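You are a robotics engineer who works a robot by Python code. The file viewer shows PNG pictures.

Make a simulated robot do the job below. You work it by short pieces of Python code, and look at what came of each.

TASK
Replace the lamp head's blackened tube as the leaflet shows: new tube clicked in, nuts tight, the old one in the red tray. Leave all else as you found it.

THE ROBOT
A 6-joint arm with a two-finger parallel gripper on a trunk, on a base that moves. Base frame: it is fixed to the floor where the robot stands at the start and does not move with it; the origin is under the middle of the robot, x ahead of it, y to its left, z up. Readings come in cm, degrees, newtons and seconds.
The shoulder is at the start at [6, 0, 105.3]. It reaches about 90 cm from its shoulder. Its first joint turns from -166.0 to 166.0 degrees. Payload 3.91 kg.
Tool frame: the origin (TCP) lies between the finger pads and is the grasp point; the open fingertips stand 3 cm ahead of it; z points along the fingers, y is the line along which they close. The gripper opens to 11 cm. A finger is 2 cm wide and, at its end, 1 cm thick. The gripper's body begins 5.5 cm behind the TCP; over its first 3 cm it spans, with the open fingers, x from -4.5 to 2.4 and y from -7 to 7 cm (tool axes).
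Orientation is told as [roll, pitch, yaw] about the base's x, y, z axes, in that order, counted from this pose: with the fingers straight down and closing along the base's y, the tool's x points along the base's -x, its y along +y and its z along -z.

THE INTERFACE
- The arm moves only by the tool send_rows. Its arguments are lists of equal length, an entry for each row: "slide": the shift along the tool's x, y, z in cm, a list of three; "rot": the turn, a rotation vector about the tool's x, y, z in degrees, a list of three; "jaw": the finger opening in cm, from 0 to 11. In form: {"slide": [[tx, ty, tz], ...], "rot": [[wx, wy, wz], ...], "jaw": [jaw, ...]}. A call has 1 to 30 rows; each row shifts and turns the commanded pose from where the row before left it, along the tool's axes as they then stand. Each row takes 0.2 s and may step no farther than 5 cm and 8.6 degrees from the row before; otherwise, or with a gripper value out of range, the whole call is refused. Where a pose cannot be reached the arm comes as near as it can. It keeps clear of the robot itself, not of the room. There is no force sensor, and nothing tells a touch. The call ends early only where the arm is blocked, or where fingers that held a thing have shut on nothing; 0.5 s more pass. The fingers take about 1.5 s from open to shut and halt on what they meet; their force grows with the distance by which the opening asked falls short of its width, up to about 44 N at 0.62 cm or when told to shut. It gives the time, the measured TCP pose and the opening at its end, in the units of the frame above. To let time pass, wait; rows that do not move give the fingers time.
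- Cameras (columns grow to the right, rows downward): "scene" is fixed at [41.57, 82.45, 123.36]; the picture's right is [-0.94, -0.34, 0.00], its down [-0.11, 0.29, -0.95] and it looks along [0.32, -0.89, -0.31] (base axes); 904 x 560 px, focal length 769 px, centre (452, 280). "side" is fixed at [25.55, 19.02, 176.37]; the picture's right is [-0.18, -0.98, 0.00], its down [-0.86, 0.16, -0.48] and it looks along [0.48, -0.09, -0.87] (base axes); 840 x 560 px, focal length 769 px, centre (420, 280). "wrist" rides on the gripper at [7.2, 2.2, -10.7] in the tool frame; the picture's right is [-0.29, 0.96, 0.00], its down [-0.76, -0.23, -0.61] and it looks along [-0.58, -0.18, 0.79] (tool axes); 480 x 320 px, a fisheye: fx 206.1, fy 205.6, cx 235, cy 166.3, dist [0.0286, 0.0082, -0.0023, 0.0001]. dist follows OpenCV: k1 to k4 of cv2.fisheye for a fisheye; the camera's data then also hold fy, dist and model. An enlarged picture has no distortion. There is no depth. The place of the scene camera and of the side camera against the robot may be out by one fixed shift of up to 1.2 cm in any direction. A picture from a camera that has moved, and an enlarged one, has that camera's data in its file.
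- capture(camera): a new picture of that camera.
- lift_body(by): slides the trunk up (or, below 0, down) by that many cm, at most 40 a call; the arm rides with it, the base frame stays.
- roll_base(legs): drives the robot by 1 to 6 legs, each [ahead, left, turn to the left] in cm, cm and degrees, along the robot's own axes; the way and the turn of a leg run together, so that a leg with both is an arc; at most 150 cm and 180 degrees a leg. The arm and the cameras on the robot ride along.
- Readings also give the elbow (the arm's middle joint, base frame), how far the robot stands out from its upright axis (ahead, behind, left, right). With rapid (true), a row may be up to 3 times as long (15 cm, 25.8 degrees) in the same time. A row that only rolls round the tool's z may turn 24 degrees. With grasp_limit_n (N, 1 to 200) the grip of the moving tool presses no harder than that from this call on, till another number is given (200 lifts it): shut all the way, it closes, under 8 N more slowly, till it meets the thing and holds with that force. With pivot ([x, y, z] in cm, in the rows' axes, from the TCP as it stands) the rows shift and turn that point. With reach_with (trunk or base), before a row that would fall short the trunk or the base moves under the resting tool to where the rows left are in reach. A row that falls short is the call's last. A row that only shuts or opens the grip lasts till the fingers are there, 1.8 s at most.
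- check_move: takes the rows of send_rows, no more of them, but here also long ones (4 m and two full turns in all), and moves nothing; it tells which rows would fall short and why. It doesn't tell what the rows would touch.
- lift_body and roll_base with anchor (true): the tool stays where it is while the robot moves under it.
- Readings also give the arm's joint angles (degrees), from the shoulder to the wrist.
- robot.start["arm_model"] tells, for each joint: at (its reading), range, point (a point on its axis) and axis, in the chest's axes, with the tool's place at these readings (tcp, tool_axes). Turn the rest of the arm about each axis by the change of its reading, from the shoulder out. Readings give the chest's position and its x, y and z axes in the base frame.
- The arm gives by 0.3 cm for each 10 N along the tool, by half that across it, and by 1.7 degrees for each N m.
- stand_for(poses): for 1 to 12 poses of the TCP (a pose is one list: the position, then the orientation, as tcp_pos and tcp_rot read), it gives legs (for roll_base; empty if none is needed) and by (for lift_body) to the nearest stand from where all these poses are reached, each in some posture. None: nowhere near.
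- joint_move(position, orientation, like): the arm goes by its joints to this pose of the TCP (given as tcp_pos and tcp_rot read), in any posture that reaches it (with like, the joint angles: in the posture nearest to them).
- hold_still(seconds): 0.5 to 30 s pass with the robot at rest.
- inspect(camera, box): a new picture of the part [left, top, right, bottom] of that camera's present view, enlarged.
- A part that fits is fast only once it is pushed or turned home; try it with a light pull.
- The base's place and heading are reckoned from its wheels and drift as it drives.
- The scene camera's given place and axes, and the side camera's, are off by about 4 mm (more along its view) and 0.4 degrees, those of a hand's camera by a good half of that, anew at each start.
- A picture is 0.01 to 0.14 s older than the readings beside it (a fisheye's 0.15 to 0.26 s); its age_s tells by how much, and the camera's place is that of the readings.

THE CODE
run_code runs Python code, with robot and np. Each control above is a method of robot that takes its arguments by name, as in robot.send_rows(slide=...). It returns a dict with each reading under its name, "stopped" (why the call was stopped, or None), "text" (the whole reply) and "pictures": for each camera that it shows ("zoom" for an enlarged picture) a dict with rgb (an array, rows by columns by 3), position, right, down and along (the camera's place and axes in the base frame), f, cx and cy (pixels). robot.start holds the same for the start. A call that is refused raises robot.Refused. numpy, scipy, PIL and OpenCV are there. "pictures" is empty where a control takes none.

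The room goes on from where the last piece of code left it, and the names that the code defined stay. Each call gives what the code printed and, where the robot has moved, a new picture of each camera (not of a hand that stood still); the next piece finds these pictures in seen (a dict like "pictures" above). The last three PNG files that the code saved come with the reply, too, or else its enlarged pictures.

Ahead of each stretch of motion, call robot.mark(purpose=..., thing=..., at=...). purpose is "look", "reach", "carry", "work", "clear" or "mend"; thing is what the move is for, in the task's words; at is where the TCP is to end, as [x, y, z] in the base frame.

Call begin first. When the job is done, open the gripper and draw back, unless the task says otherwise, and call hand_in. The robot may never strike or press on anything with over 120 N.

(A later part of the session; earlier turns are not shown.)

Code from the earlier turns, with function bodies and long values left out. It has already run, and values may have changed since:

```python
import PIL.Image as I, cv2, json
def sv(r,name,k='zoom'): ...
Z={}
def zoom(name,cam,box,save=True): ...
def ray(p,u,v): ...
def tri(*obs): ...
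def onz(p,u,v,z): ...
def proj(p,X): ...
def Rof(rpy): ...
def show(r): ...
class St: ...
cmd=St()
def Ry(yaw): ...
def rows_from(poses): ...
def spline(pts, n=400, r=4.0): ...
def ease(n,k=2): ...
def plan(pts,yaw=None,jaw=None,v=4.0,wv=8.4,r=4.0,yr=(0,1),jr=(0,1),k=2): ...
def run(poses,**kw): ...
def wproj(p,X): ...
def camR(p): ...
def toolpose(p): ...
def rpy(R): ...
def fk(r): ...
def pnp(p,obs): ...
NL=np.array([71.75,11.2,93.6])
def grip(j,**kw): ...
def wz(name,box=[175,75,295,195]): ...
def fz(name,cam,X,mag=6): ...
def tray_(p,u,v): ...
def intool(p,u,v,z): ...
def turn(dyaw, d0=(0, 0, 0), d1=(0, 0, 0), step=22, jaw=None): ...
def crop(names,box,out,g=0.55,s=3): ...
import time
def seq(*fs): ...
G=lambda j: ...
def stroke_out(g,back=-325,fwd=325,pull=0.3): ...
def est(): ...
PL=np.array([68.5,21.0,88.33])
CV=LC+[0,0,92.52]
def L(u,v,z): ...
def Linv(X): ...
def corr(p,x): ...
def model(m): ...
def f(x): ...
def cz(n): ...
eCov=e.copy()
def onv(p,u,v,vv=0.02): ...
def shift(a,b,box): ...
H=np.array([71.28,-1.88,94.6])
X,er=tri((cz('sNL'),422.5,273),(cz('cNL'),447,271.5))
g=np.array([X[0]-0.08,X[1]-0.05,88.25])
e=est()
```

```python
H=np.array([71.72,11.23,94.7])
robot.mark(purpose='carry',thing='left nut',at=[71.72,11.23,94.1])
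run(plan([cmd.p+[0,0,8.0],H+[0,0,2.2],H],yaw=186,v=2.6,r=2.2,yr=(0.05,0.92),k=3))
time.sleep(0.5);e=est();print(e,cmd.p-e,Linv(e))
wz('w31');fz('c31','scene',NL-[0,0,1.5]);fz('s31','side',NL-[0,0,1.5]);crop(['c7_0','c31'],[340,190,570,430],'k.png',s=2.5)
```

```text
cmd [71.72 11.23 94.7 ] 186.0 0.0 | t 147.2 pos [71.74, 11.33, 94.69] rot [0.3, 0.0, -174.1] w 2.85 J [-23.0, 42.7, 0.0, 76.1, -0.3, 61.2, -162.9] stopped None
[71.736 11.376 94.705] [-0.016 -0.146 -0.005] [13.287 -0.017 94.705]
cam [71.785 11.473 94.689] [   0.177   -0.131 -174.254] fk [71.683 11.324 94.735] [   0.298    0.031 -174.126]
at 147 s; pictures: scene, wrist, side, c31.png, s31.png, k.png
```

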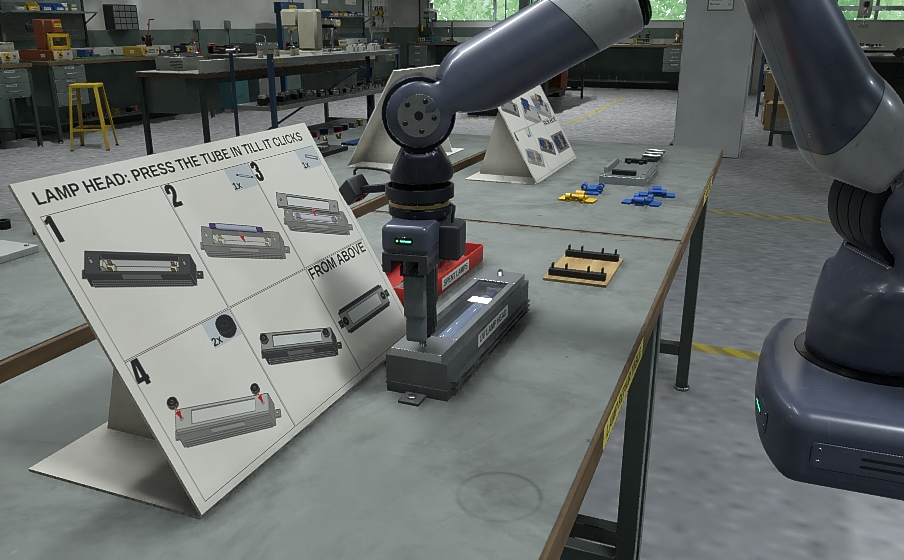

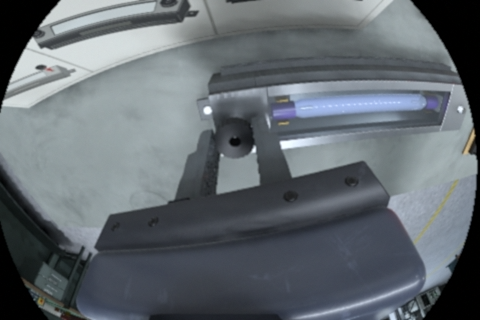

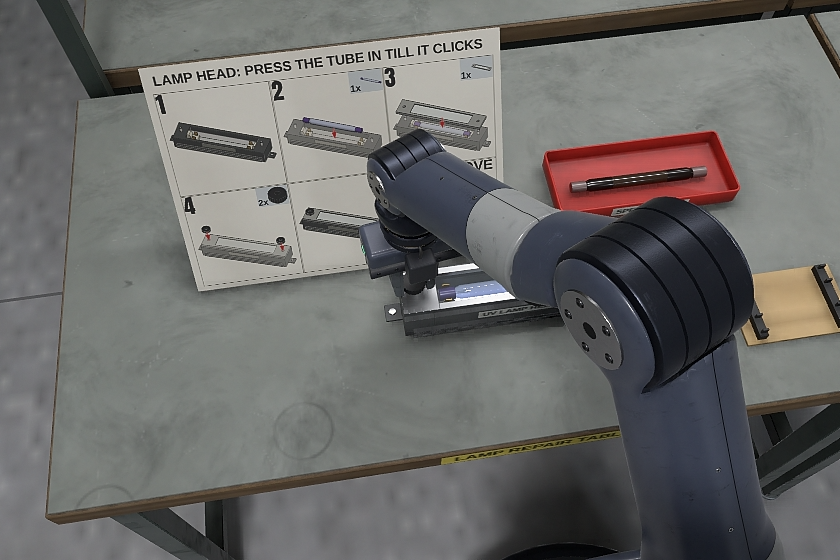

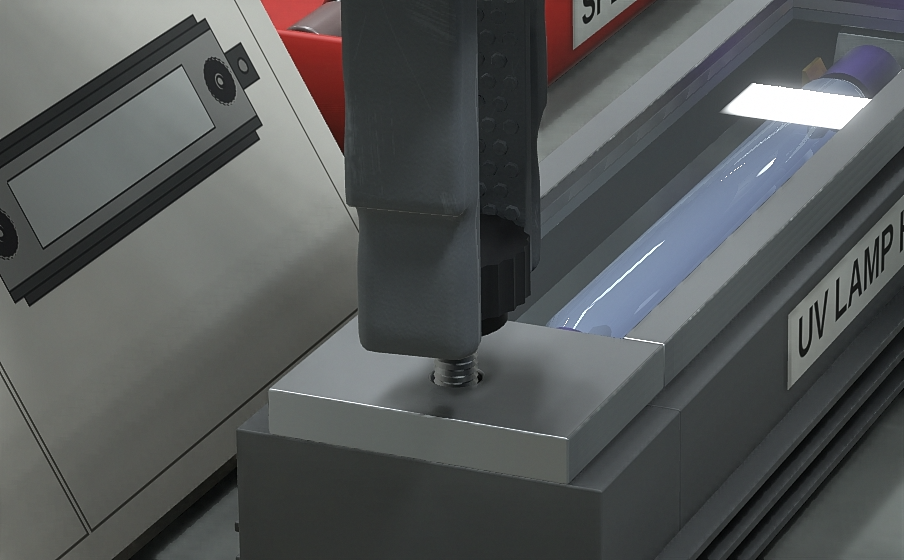

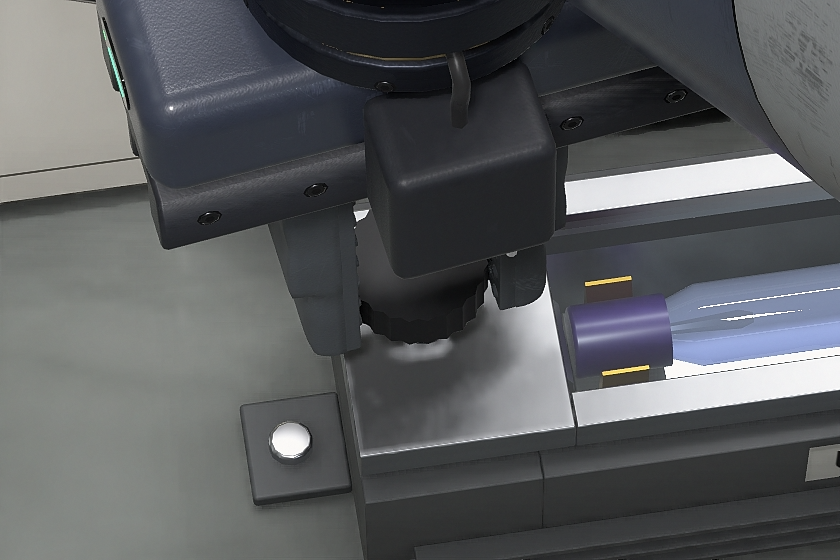

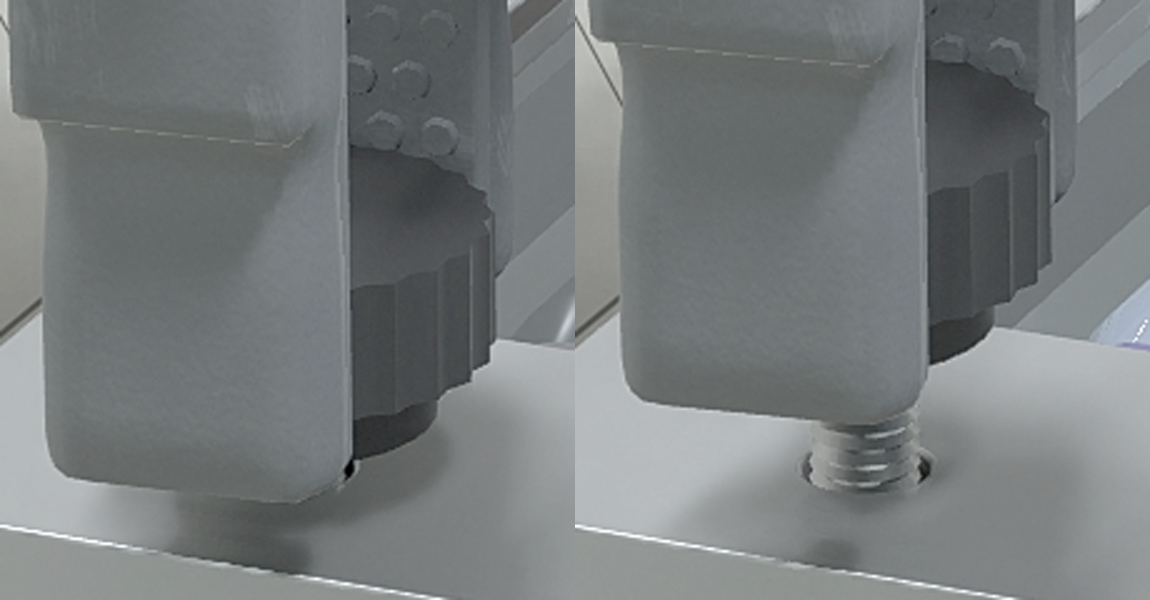

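```python
SL=np.array([71.63,11.11,93.53])
run([(SL+[0,0,1.05],cmd.yaw,0),(SL+[0,0,0.85],cmd.yaw,0)])
time.sleep(0.5);e=est();print(e,cmd.p-e,Linv(e))
wz('w32');fz('c32','scene',NL-[0,0,1.5]);fz('s32','side',NL-[0,0,1.5]);crop(['c7_0','c32'],[340,190,570,430],'k.png',s=2.5);crop(['s3','s31','s32'],[330,240,530,400],'k2.png',g=0.45,s=2.5)
```

```text
cmd [71.63 11.11 94.38] 186.0 0 | t 147.9 pos [71.56, 11.33, 94.29] rot [0.3, -0.1, -174.2] w 2.85 J [-22.9, 42.7, 0.0, 76.7, -0.3, 60.7, -162.9] stopped None
[71.546 11.28  94.36 ] [ 0.084 -0.17   0.02 ] [13.186 -0.204 94.36 ]
cam [71.566 11.358 94.357] [   0.252   -0.131 -174.253] fk [71.51  11.152 94.433] [   0.326   -0.065 -174.224]
at 148 s; pictures: scene, wrist, side, s32.png, k.png, k2.png
```

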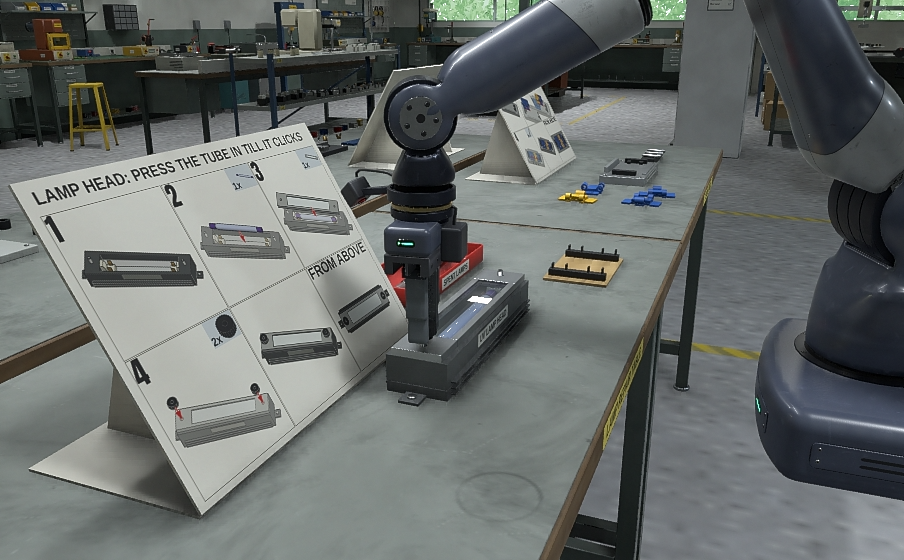

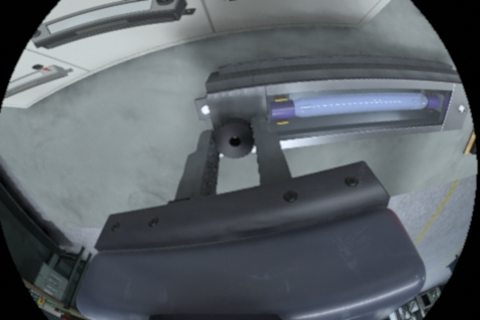

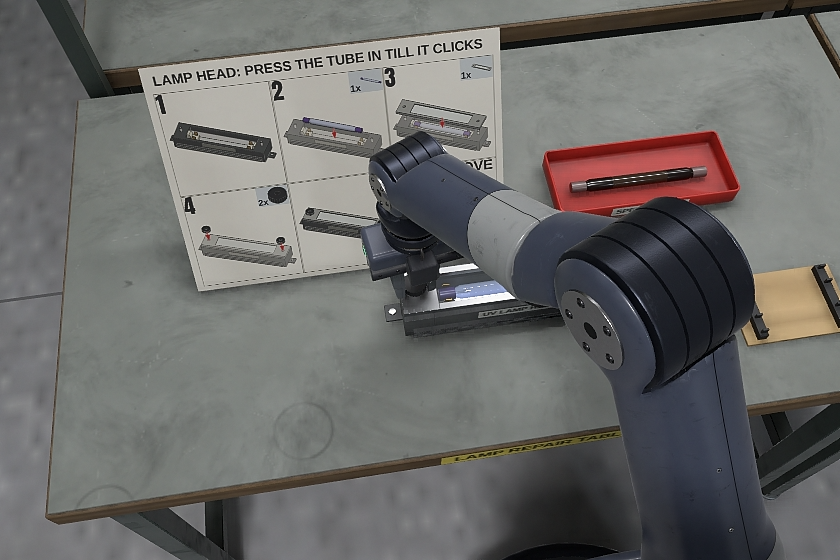

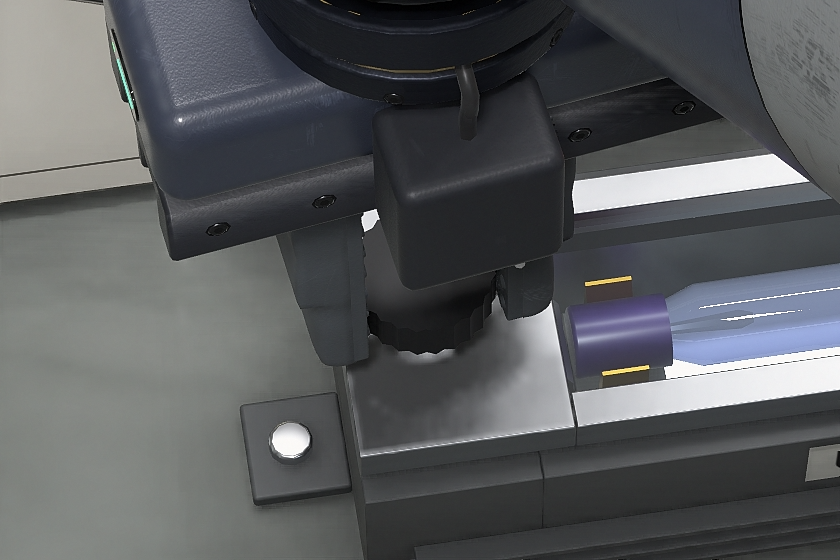

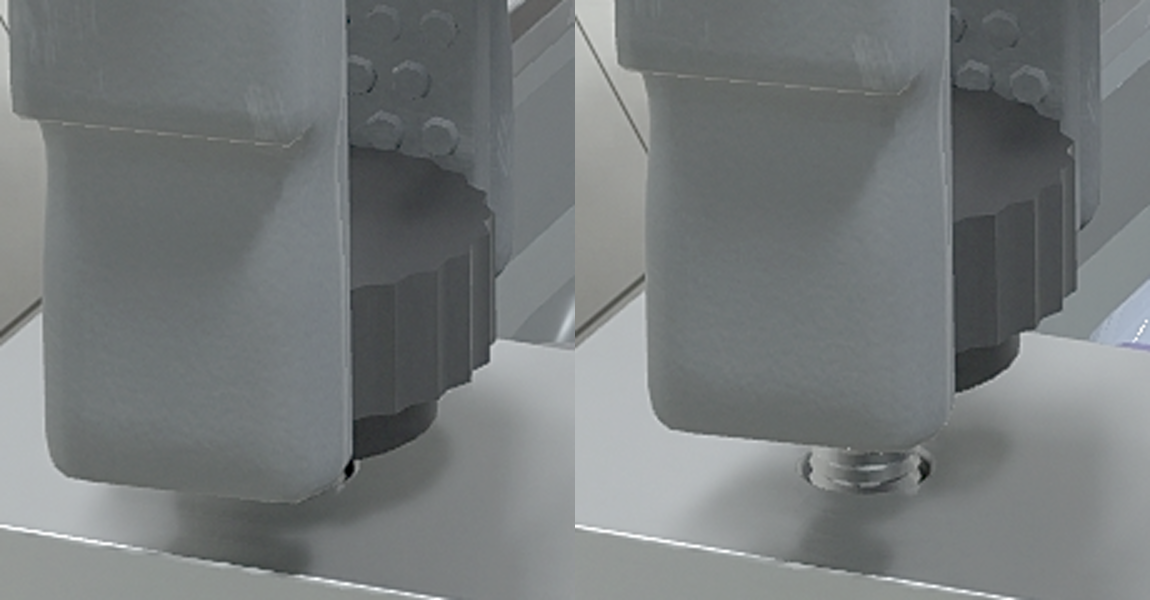

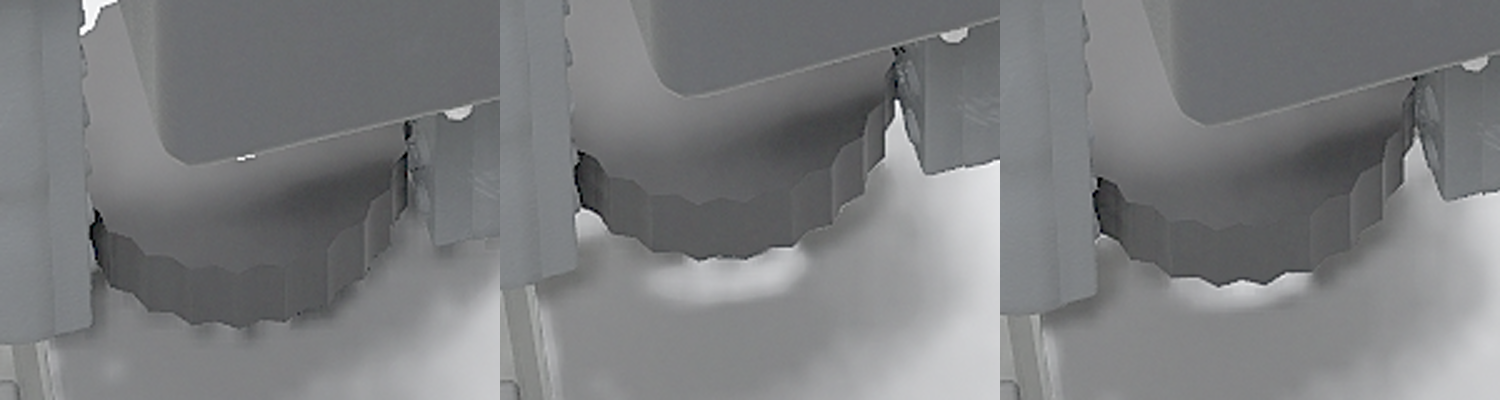

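```python
SL=np.array([71.69,11.16,93.5])
run([(SL+[0,0,0.6],cmd.yaw,0),(SL+[0,0,0.38],cmd.yaw,0)])
time.sleep(0.3);e=est();print(e,cmd.p-e);fz('c33a','scene',NL-[0,0,1.5])
robot.mark(purpose='work',thing='left nut',at=SL.tolist())
run(turn(-328,d0=(0,0,-0.04),d1=(0,0,-0.03),step=20))
time.sleep(0.5);e=est();print(e,cmd.p-e,Linv(e))
wz('w33');fz('c33','scene',NL-[0,0,1.5]);crop(['c7_0','c33a','c33'],[340,190,570,430],'k.png',s=2.2)
```

```text
cmd [71.69 11.16 93.88] 186.0 0 | t 148.4 pos [71.67, 11.15, 94.05] rot [0.2, 0.0, -174.2] w 2.85 J [-22.9, 43.1, 0.0, 76.8, -0.2, 60.1, -162.9] stopped None
[71.592 11.207 94.006] [ 0.098 -0.047 -0.126]
cmd [71.69 11.16 93.81] -142.0 0 | t 152.7 pos [71.69, 11.23, 93.97] rot [0.1, -0.1, -141.9] w 2.85 J [-22.9, 43.2, 0.0, 76.9, -0.2, 59.9, 164.7] stopped None
[71.577 11.205 93.908] [ 0.113 -0.045 -0.098] [13.112 -0.17  93.908]
cam [71.516 11.203 93.839] [   0.143   -0.194 -141.889] fk [71.526 11.183 93.915] [   0.181   -0.101 -141.871]
at 153 s; pictures: scene, wrist, side, w33.png, c33.png, k.png
```

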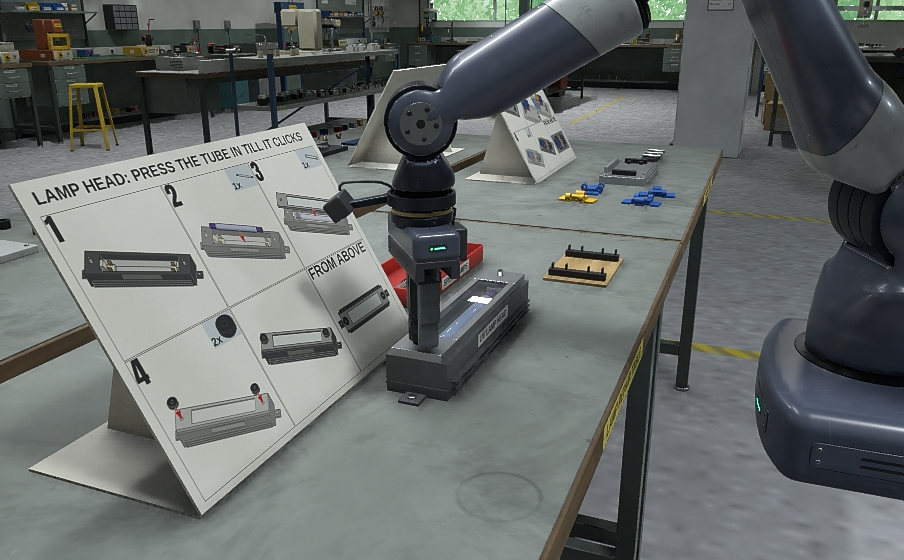

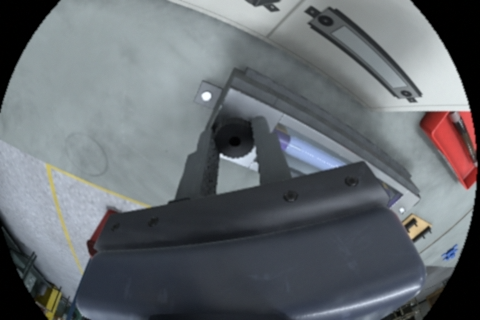

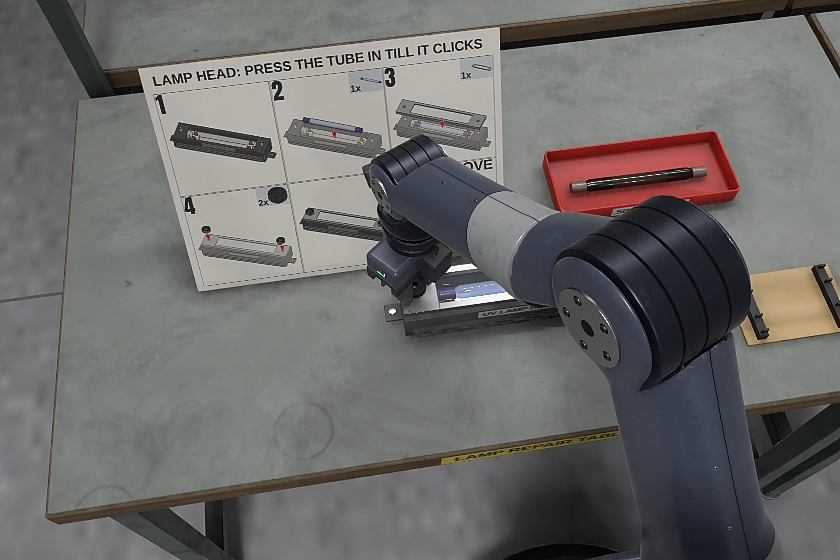

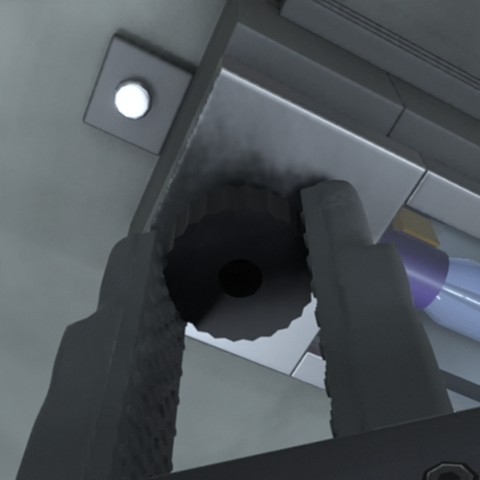

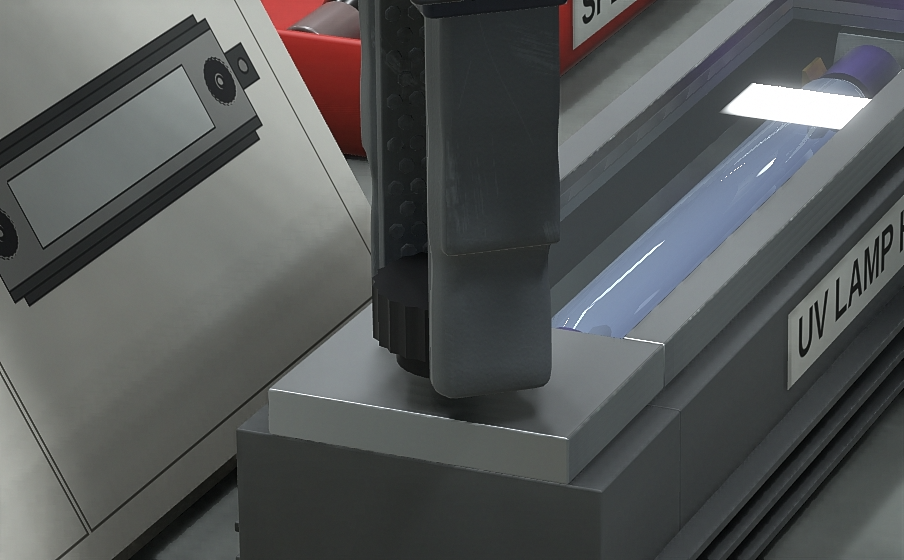

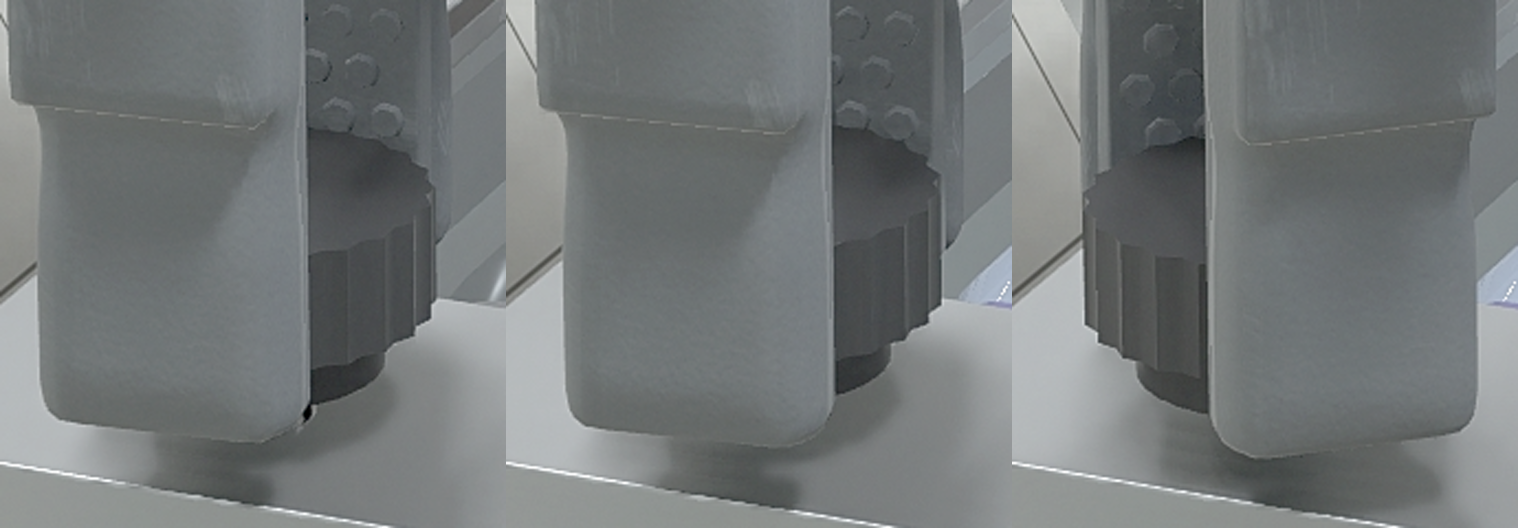

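```python
def stroke_in(g,back=328,fwd=-328,tag=None):
    run(seq(G(3.9),lambda:turn(back,d0=np.array(g)-cmd.p,step=23.5),G(0.0)))
    if tag: time.sleep(0.3);zoom(tag,'wrist',[175,75,295,195],save=False)
    run(turn(fwd,d0=(0,0,0.125*fwd/720),d1=(0,0,0.125*fwd/720),step=23.5))
    time.sleep(0.5)
GL=np.array([71.75,11.22,93.58])
stroke_in(GL+[0,0,0.36],tag='w34a');print(est());fz('c34','scene',NL-[0,0,1.5]);wz('w34')
stroke_in(GL+[0,0,0.25],tag='w35a');print(est());fz('c35','scene',NL-[0,0,1.5]);wz('w35')
crop(['c33','c34','c35','c2'],[360,240,440,410],'k.png',s=4.5,g=0.5);crop(['w35a','w35'],[140,160,340,360],'k2.png',s=3)
```

```text
cmd [71.75 11.22 93.94] 186.0 0.0 | t 157.7 pos [71.74, 11.28, 93.97] rot [0.3, -0.1, -174.0] w 2.85 J [-22.9, 43.4, 0.0, 76.5, -0.2, 60.3, -163.1] stopped None
cmd [71.75  11.22  93.826] -142.0 0.0 | t 161.4 pos [71.64, 11.23, 93.78] rot [0.3, 0.0, -142.0] w 2.85 J [-22.9, 43.3, 0.0, 76.9, -0.2, 59.7, 164.9] stopped None
[71.597 11.216 93.737]
cam [71.558 11.215 93.61 ] [   0.123   -0.126 -142.218] fk [71.592 11.204 93.822] [   0.201   -0.007 -142.07 ]
cmd [71.75 11.22 93.83] 186.0 0.0 | t 166.1 pos [71.69, 11.23, 93.83] rot [-0.1, -0.2, -174.2] w 2.86 J [-22.7, 43.5, 0.0, 76.5, 0.3, 60.3, -163.5] stopped None
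cmd [71.75  11.22  93.716] -142.0 0.0 | t 169.9 pos [71.75, 11.33, 93.71] rot [-0.1, 0.2, -142.2] w 2.85 J [-22.8, 43.4, 0.0, 76.8, 0.2, 59.7, 164.7] stopped None
[71.666 11.252 93.732]
cam [71.631 11.17  93.696] [  -0.065   -0.103 -142.175] fk [71.616 11.256 93.789] [  -0.131    0.09  -142.172]
at 170 s; pictures: scene, wrist, side, w35.png, k.png, k2.png
```

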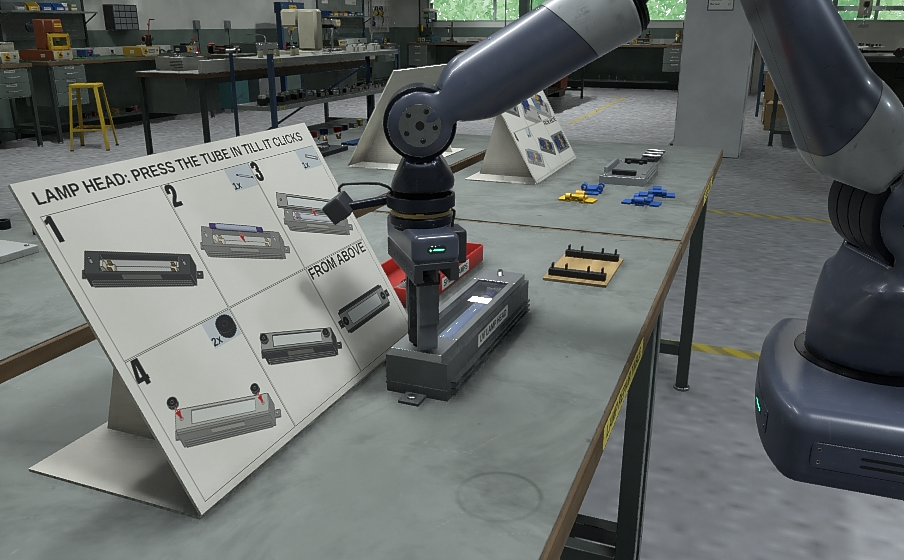

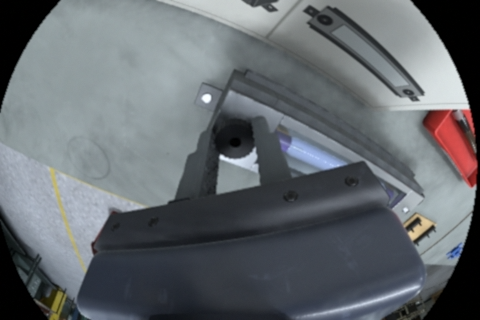

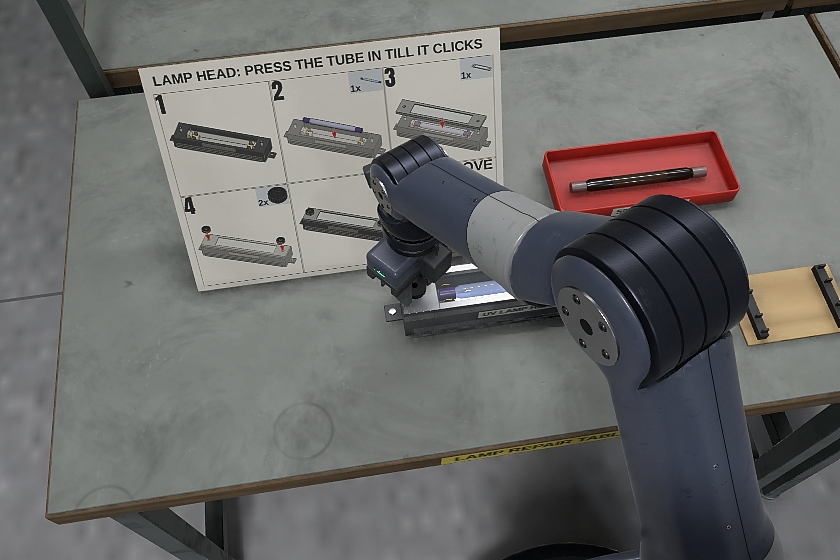

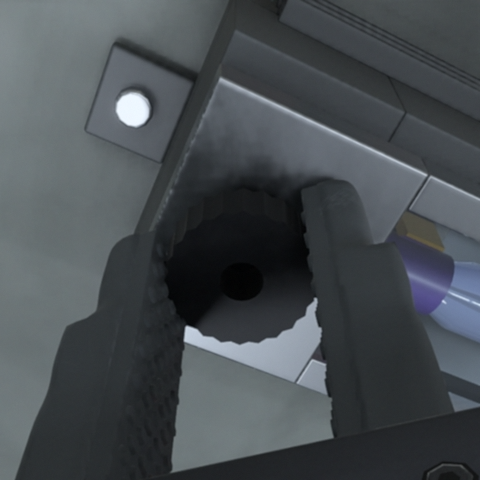

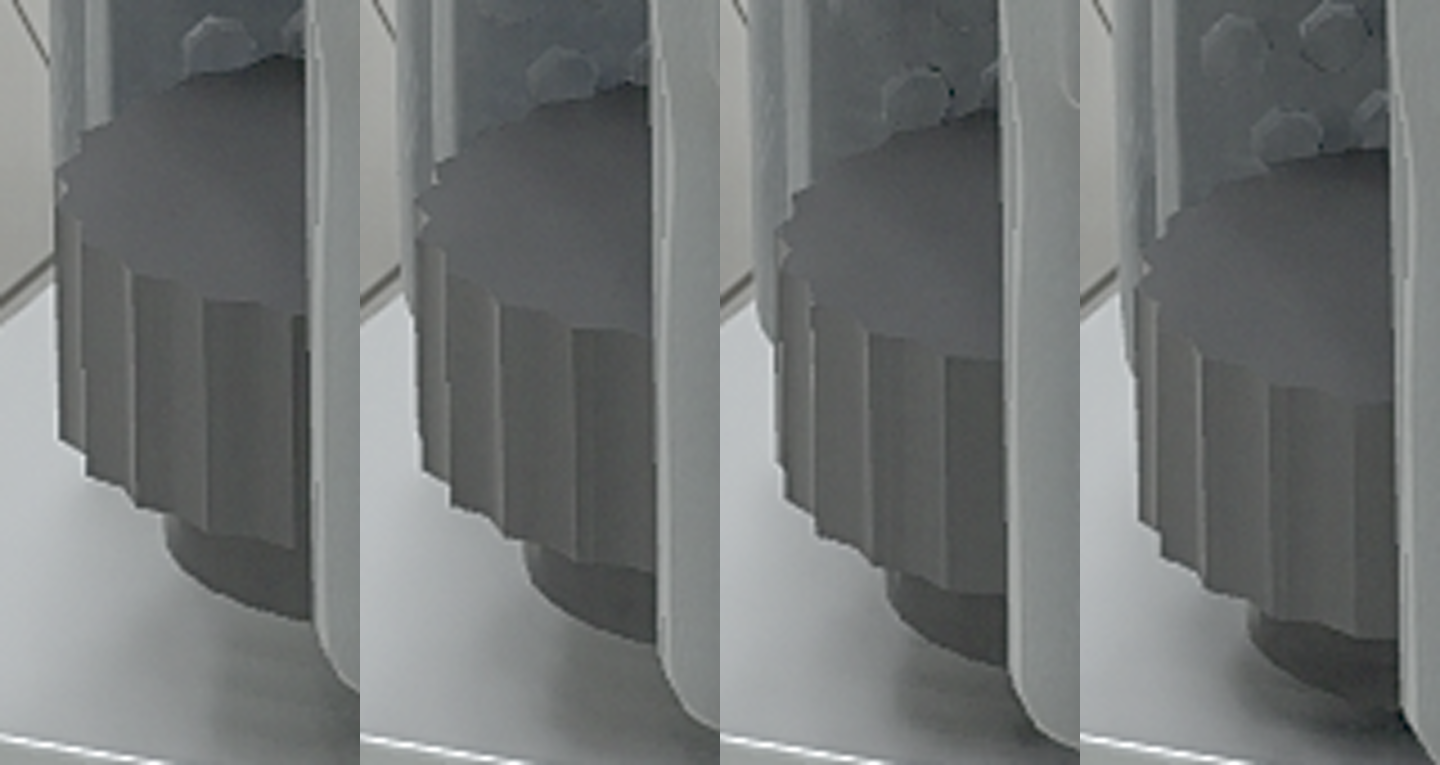

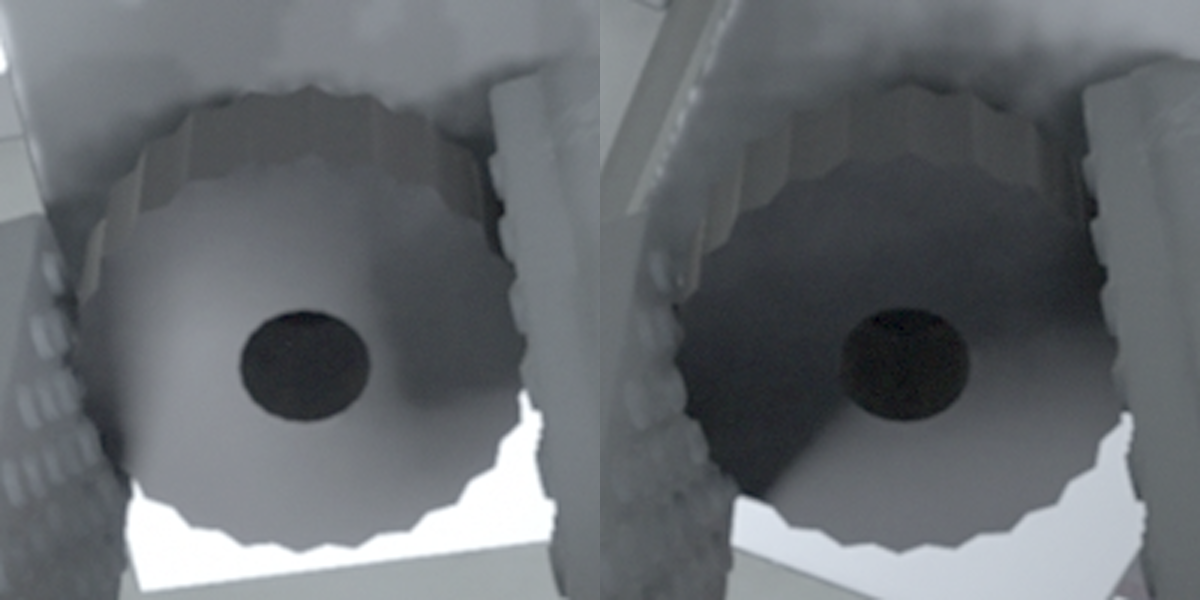

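```python
GL=np.array([71.72,11.22,93.58])
stroke_in(GL+[0,0,0.17],tag='w36a');print(est());fz('c36','scene',NL-[0,0,1.5]);wz('w36')
stroke_in(GL+[0,0,0.06],fwd=-110,tag='w37a');print(est());fz('c37','scene',NL-[0,0,1.5]);wz('w37')
crop(['c34','c35','c36','c2'],[360,240,440,410],'k.png',s=4.5,g=0.5);crop(['w36a','w36','w37a','w37'],[140,160,340,360],'k2.png',s=2)
fz('c37','scene',NL-[0,0,1.5]);
```

```text
cmd [71.72 11.22 93.75] 186.0 0.0 | t 174.6 pos [71.73, 11.33, 93.66] rot [0.1, 0.1, -174.1] w 2.86 J [-22.9, 43.5, 0.0, 76.8, -0.1, 59.7, -163.2] stopped None
cmd [71.72  11.22  93.636] -142.0 0.0 | t 178.4 pos [71.65, 11.32, 93.58] rot [0.0, -0.1, -142.1] w 2.86 J [-22.9, 43.5, 0.0, 76.9, -0.1, 59.5, 164.9] stopped None
[71.675 11.28  93.548]
cam [71.765 11.276 93.417] [   0.065   -0.067 -142.104] fk [71.609 11.244 93.648] [   0.116    0.018 -142.12 ]
cmd [71.72 11.22 93.64] 186.0 0.0 | t 183.1 pos [71.62, 11.32, 93.57] rot [0.1, 0.2, -173.9] w 2.86 J [-22.9, 43.4, 0.0, 77.1, -0.2, 59.2, -163.2] stopped None
cmd [71.72  11.22  93.602] 76.0 0.0 | t 185.5 pos [71.68, 11.36, 93.53] rot [0.3, 0.2, 76.2] w 2.86 J [-22.8, 43.7, 0.0, 76.6, -0.1, 59.8, -53.4] stopped None
[71.68  11.31  93.492]
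cam [71.666 11.349 93.349] [ 0.095  0.053 76.006] fk [71.693 11.222 93.598] [ 0.053  0.199 76.091]
at 186 s; pictures: scene, wrist, side, k.png, k2.png, c37.png
```

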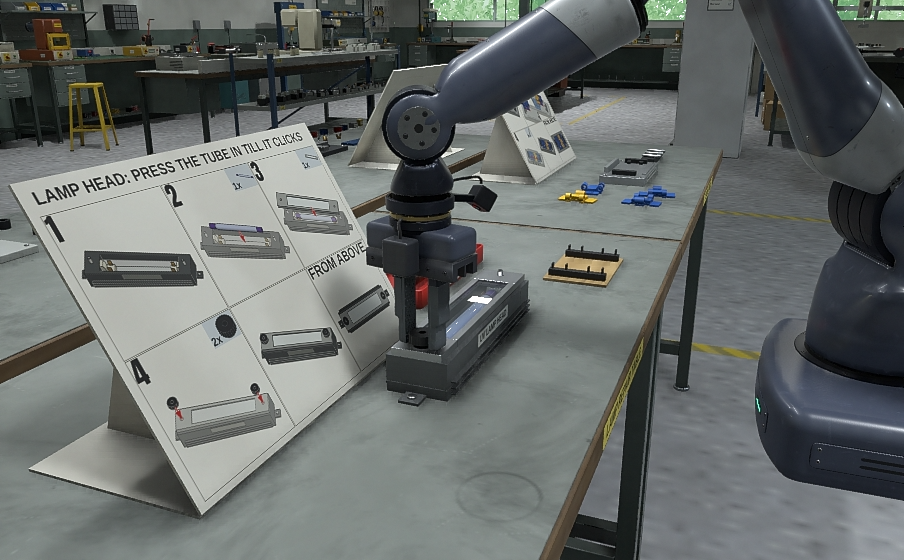

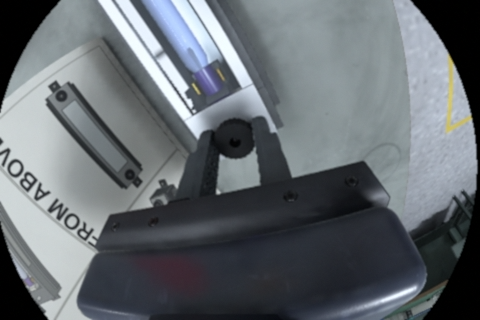

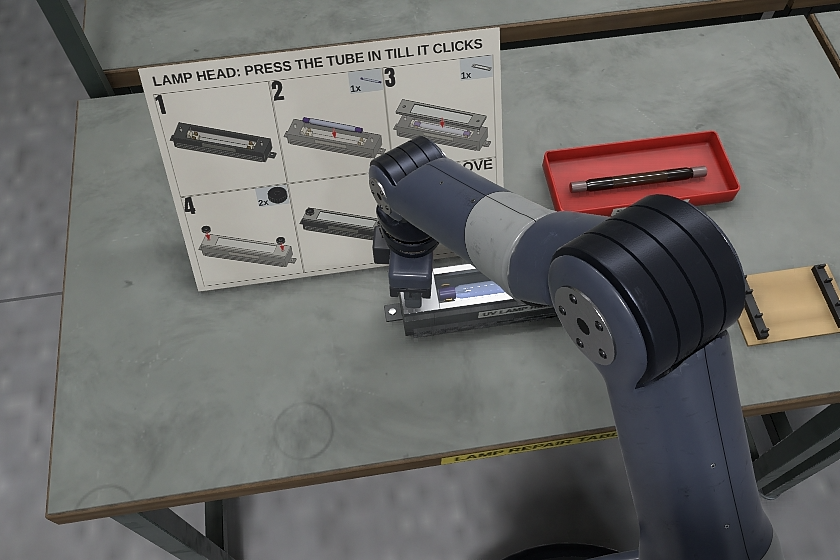

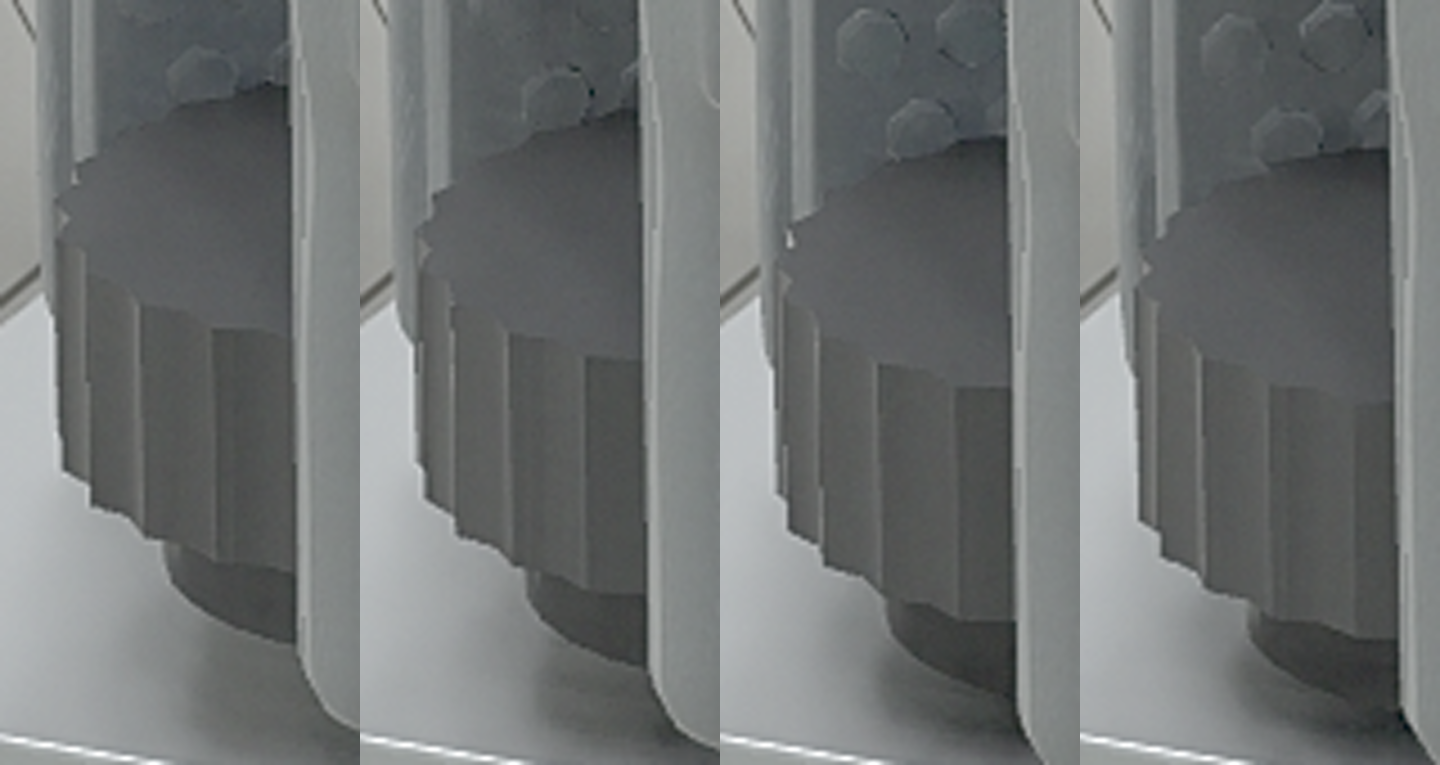

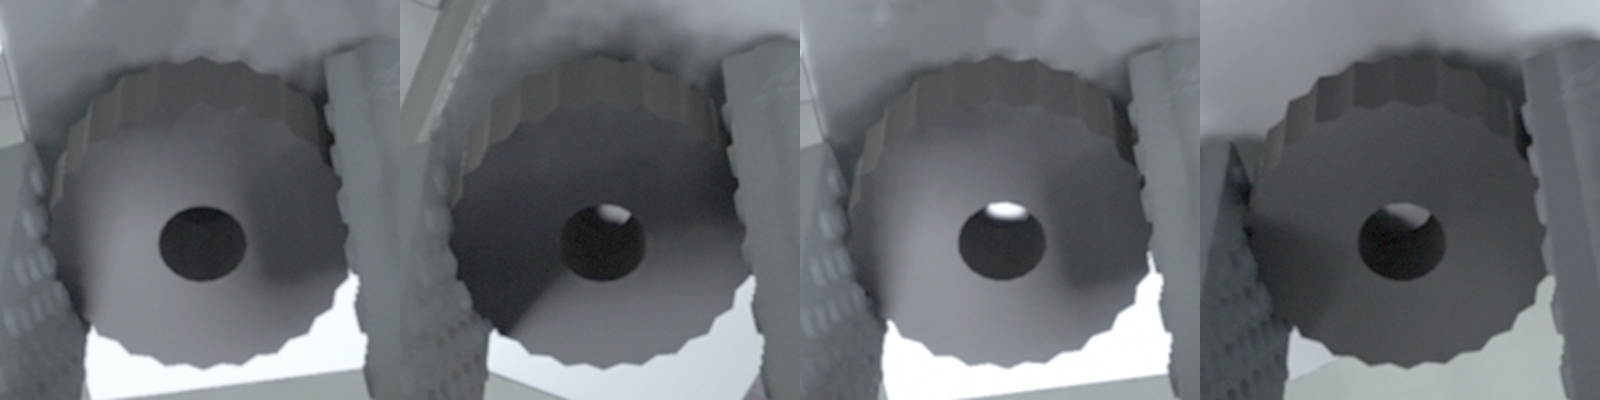

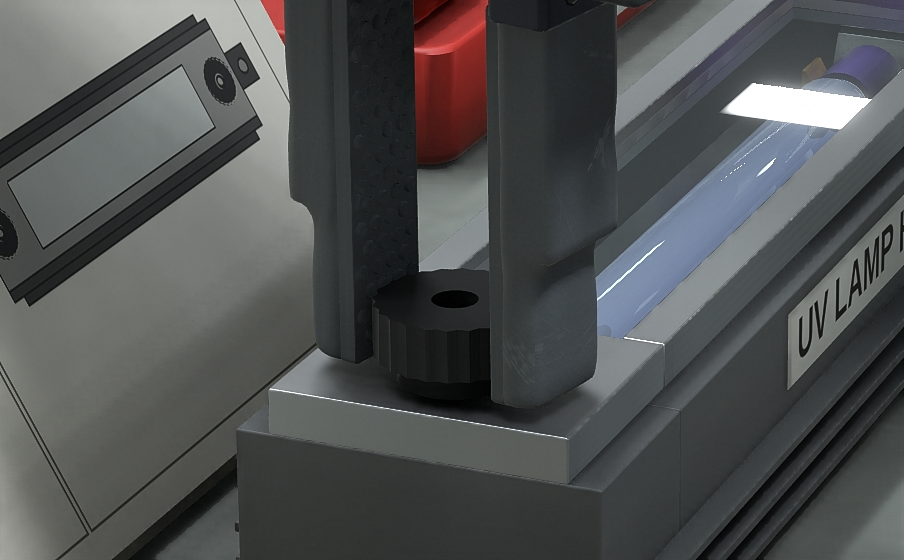

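```python
from scipy.ndimage import map_coordinates
def phase(n,uv=(241,281.5),z=1.8):
    p=Z[n];t,R=toolpose(p);c=intool(p,*uv,z);g=np.log(cv2.cvtColor(p['rgb'],cv2.COLOR_RGB2GRAY).astype(float)+10)
    th=np.radians(np.arange(150,240,0.5));s=0
    for r in np.arange(1.38,1.56,0.02):
        X=(c+np.c_[r*np.cos(th),r*np.sin(th),0*th])@R.T+t;U=proj(p,X);s=s+map_coordinates(g,[U[:,1],U[:,0]],order=1)
    s=s-np.polyval(np.polyfit(th,s,3),th);a=(s*np.hanning(len(s))*np.exp(-24j*th)).sum()
    return round(float(np.degrees(np.angle(a))/24),2),round(float(abs(a)),1)
for n in ['w35a','w35','w36a','w36','w37a','w37']: print(n,phase(n))
def snug(ref,tag,nmax,uv=(241,281.5),step=-20):
    p0=phase(ref,uv)[0]
    for i in range(nmax):
        r=run(turn(step));time.sleep(0.35);n='%s_%d'%(tag,i);zoom(n,'wrist',[175,75,295,195],save=False)
        ph=phase(n,uv);d=(ph[0]-p0+7.5)%15-7.5;lag=(r['tcp_rot'][2]-cmd.yaw+180)%360-180;print('   phase',ph,'slip',round(d,2),'lag',round(lag,2))
        if abs(d)>1.2 or abs(lag)>1.0: break
    return n
n=snug('w37','w38',5)
fz('c38','scene',NL-[0,0,1.5]);crop(['w37',n],[140,160,340,360],'k2.png',s=3)
```

```text
w35a (4.45, 60.4)
w35 (4.25, 65.0)
w36a (6.04, 62.8)
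w36 (6.0, 64.8)
w37a (-7.31, 59.1)
w37 (-7.28, 79.0)
cmd [71.72  11.22  93.602] 56.0 0.0 | t 186.5 pos [71.89, 11.37, 93.44] rot [0.3, 0.1, 55.9] w 2.86 J [-22.8, 43.7, 0.0, 76.7, 0.1, 59.7, -33.4] stopped None
   phase (-7.39, 81.6) slip -0.11 lag -0.1
cmd [71.72  11.22  93.602] 36.0 0.0 | t 187.4 pos [71.86, 11.33, 93.45] rot [0.1, 0.3, 36.1] w 2.85 J [-22.7, 43.7, 0.0, 76.7, 0.1, 59.8, -13.6] stopped None
   phase (-4.67, 78.7) slip 2.61 lag 0.1
at 187 s; pictures: scene, wrist, side, c38.png, k2.png
```

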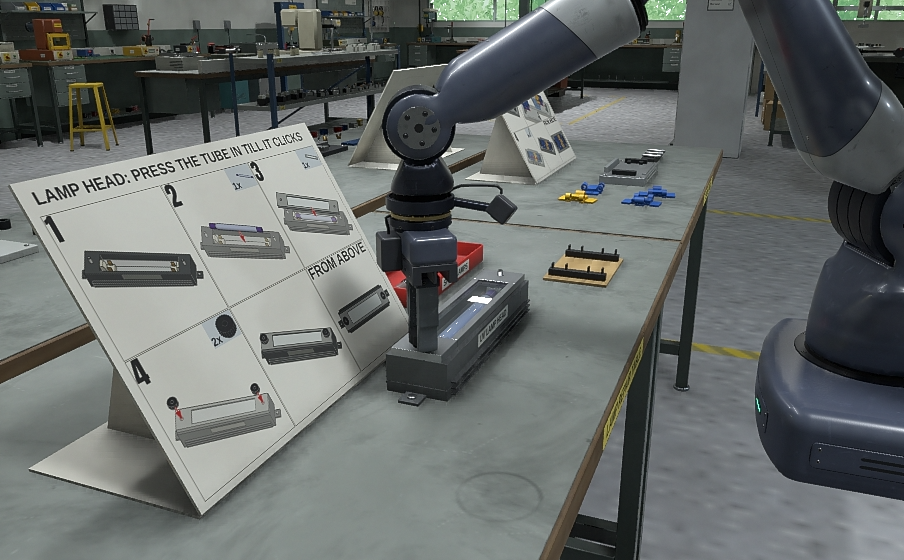

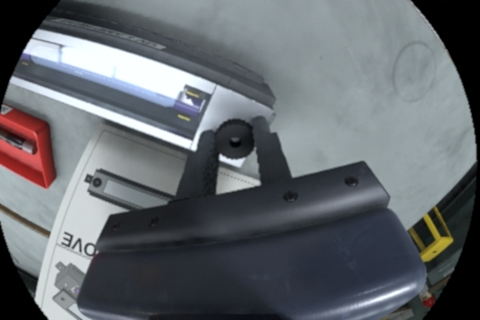

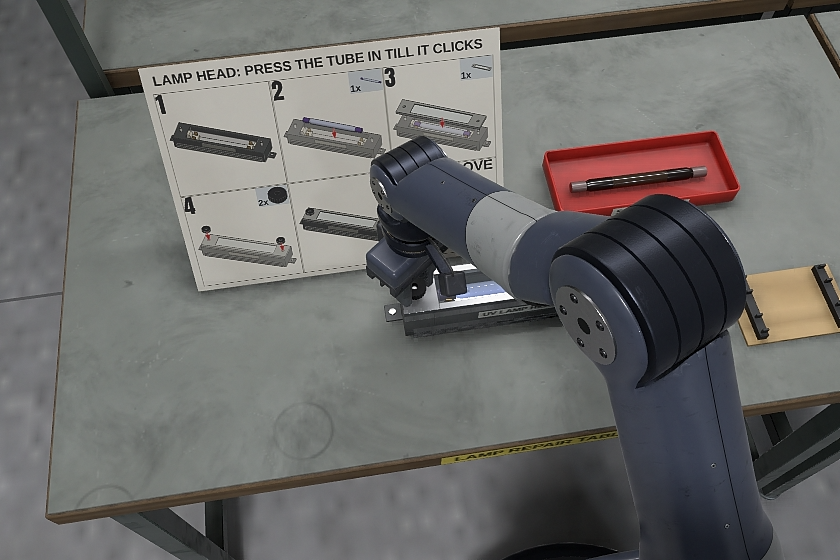

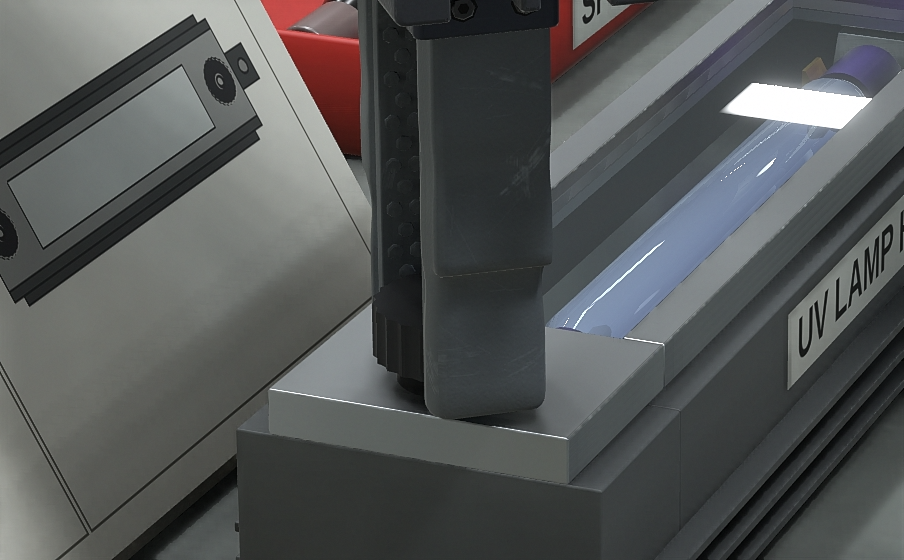

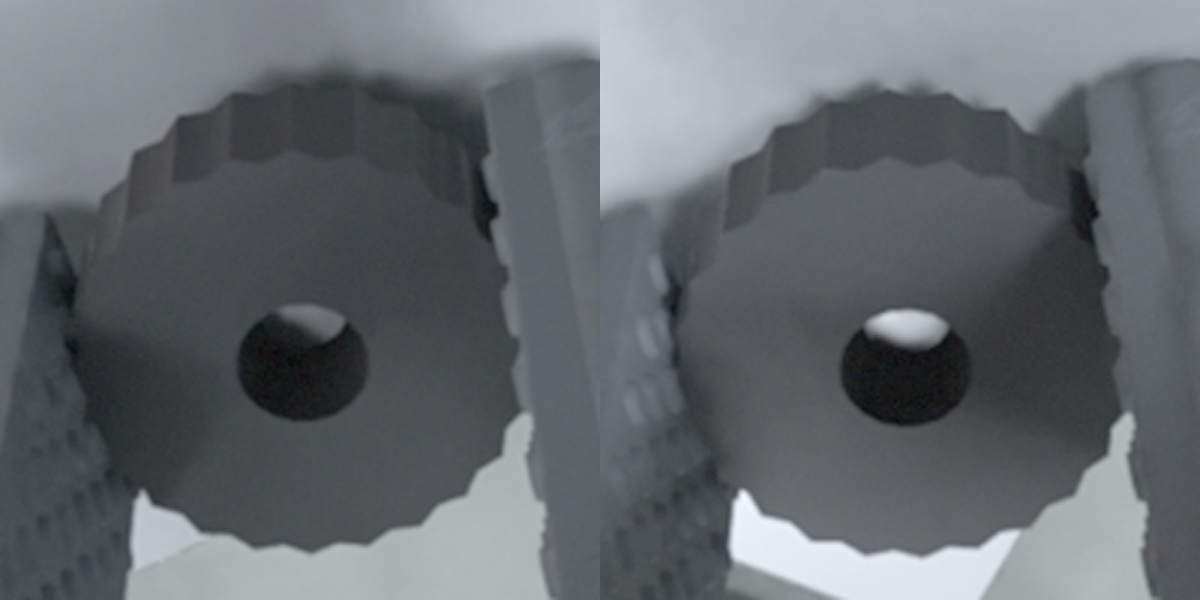

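```python
n=snug('w38_1','w39',1,step=-20)
fz('c39','scene',NL-[0,0,1.5]);crop(['c38','c39','c2'],[360,240,440,410],'k.png',s=4.5,g=0.5);crop(['w38_1',n],[140,160,340,360],'k2.png',s=3)
```

```text
cmd [71.72  11.22  93.602] 16.0 0.0 | t 188.3 pos [71.84, 11.33, 93.48] rot [0.1, 0.1, 16.7] w 2.81 J [-22.7, 43.6, 0.0, 76.8, 0.1, 59.6, 5.7] stopped None
   phase (-6.14, 74.6) slip -1.47 lag 0.7
at 188 s; pictures: scene, wrist, side, c39.png, k.png, k2.png
```

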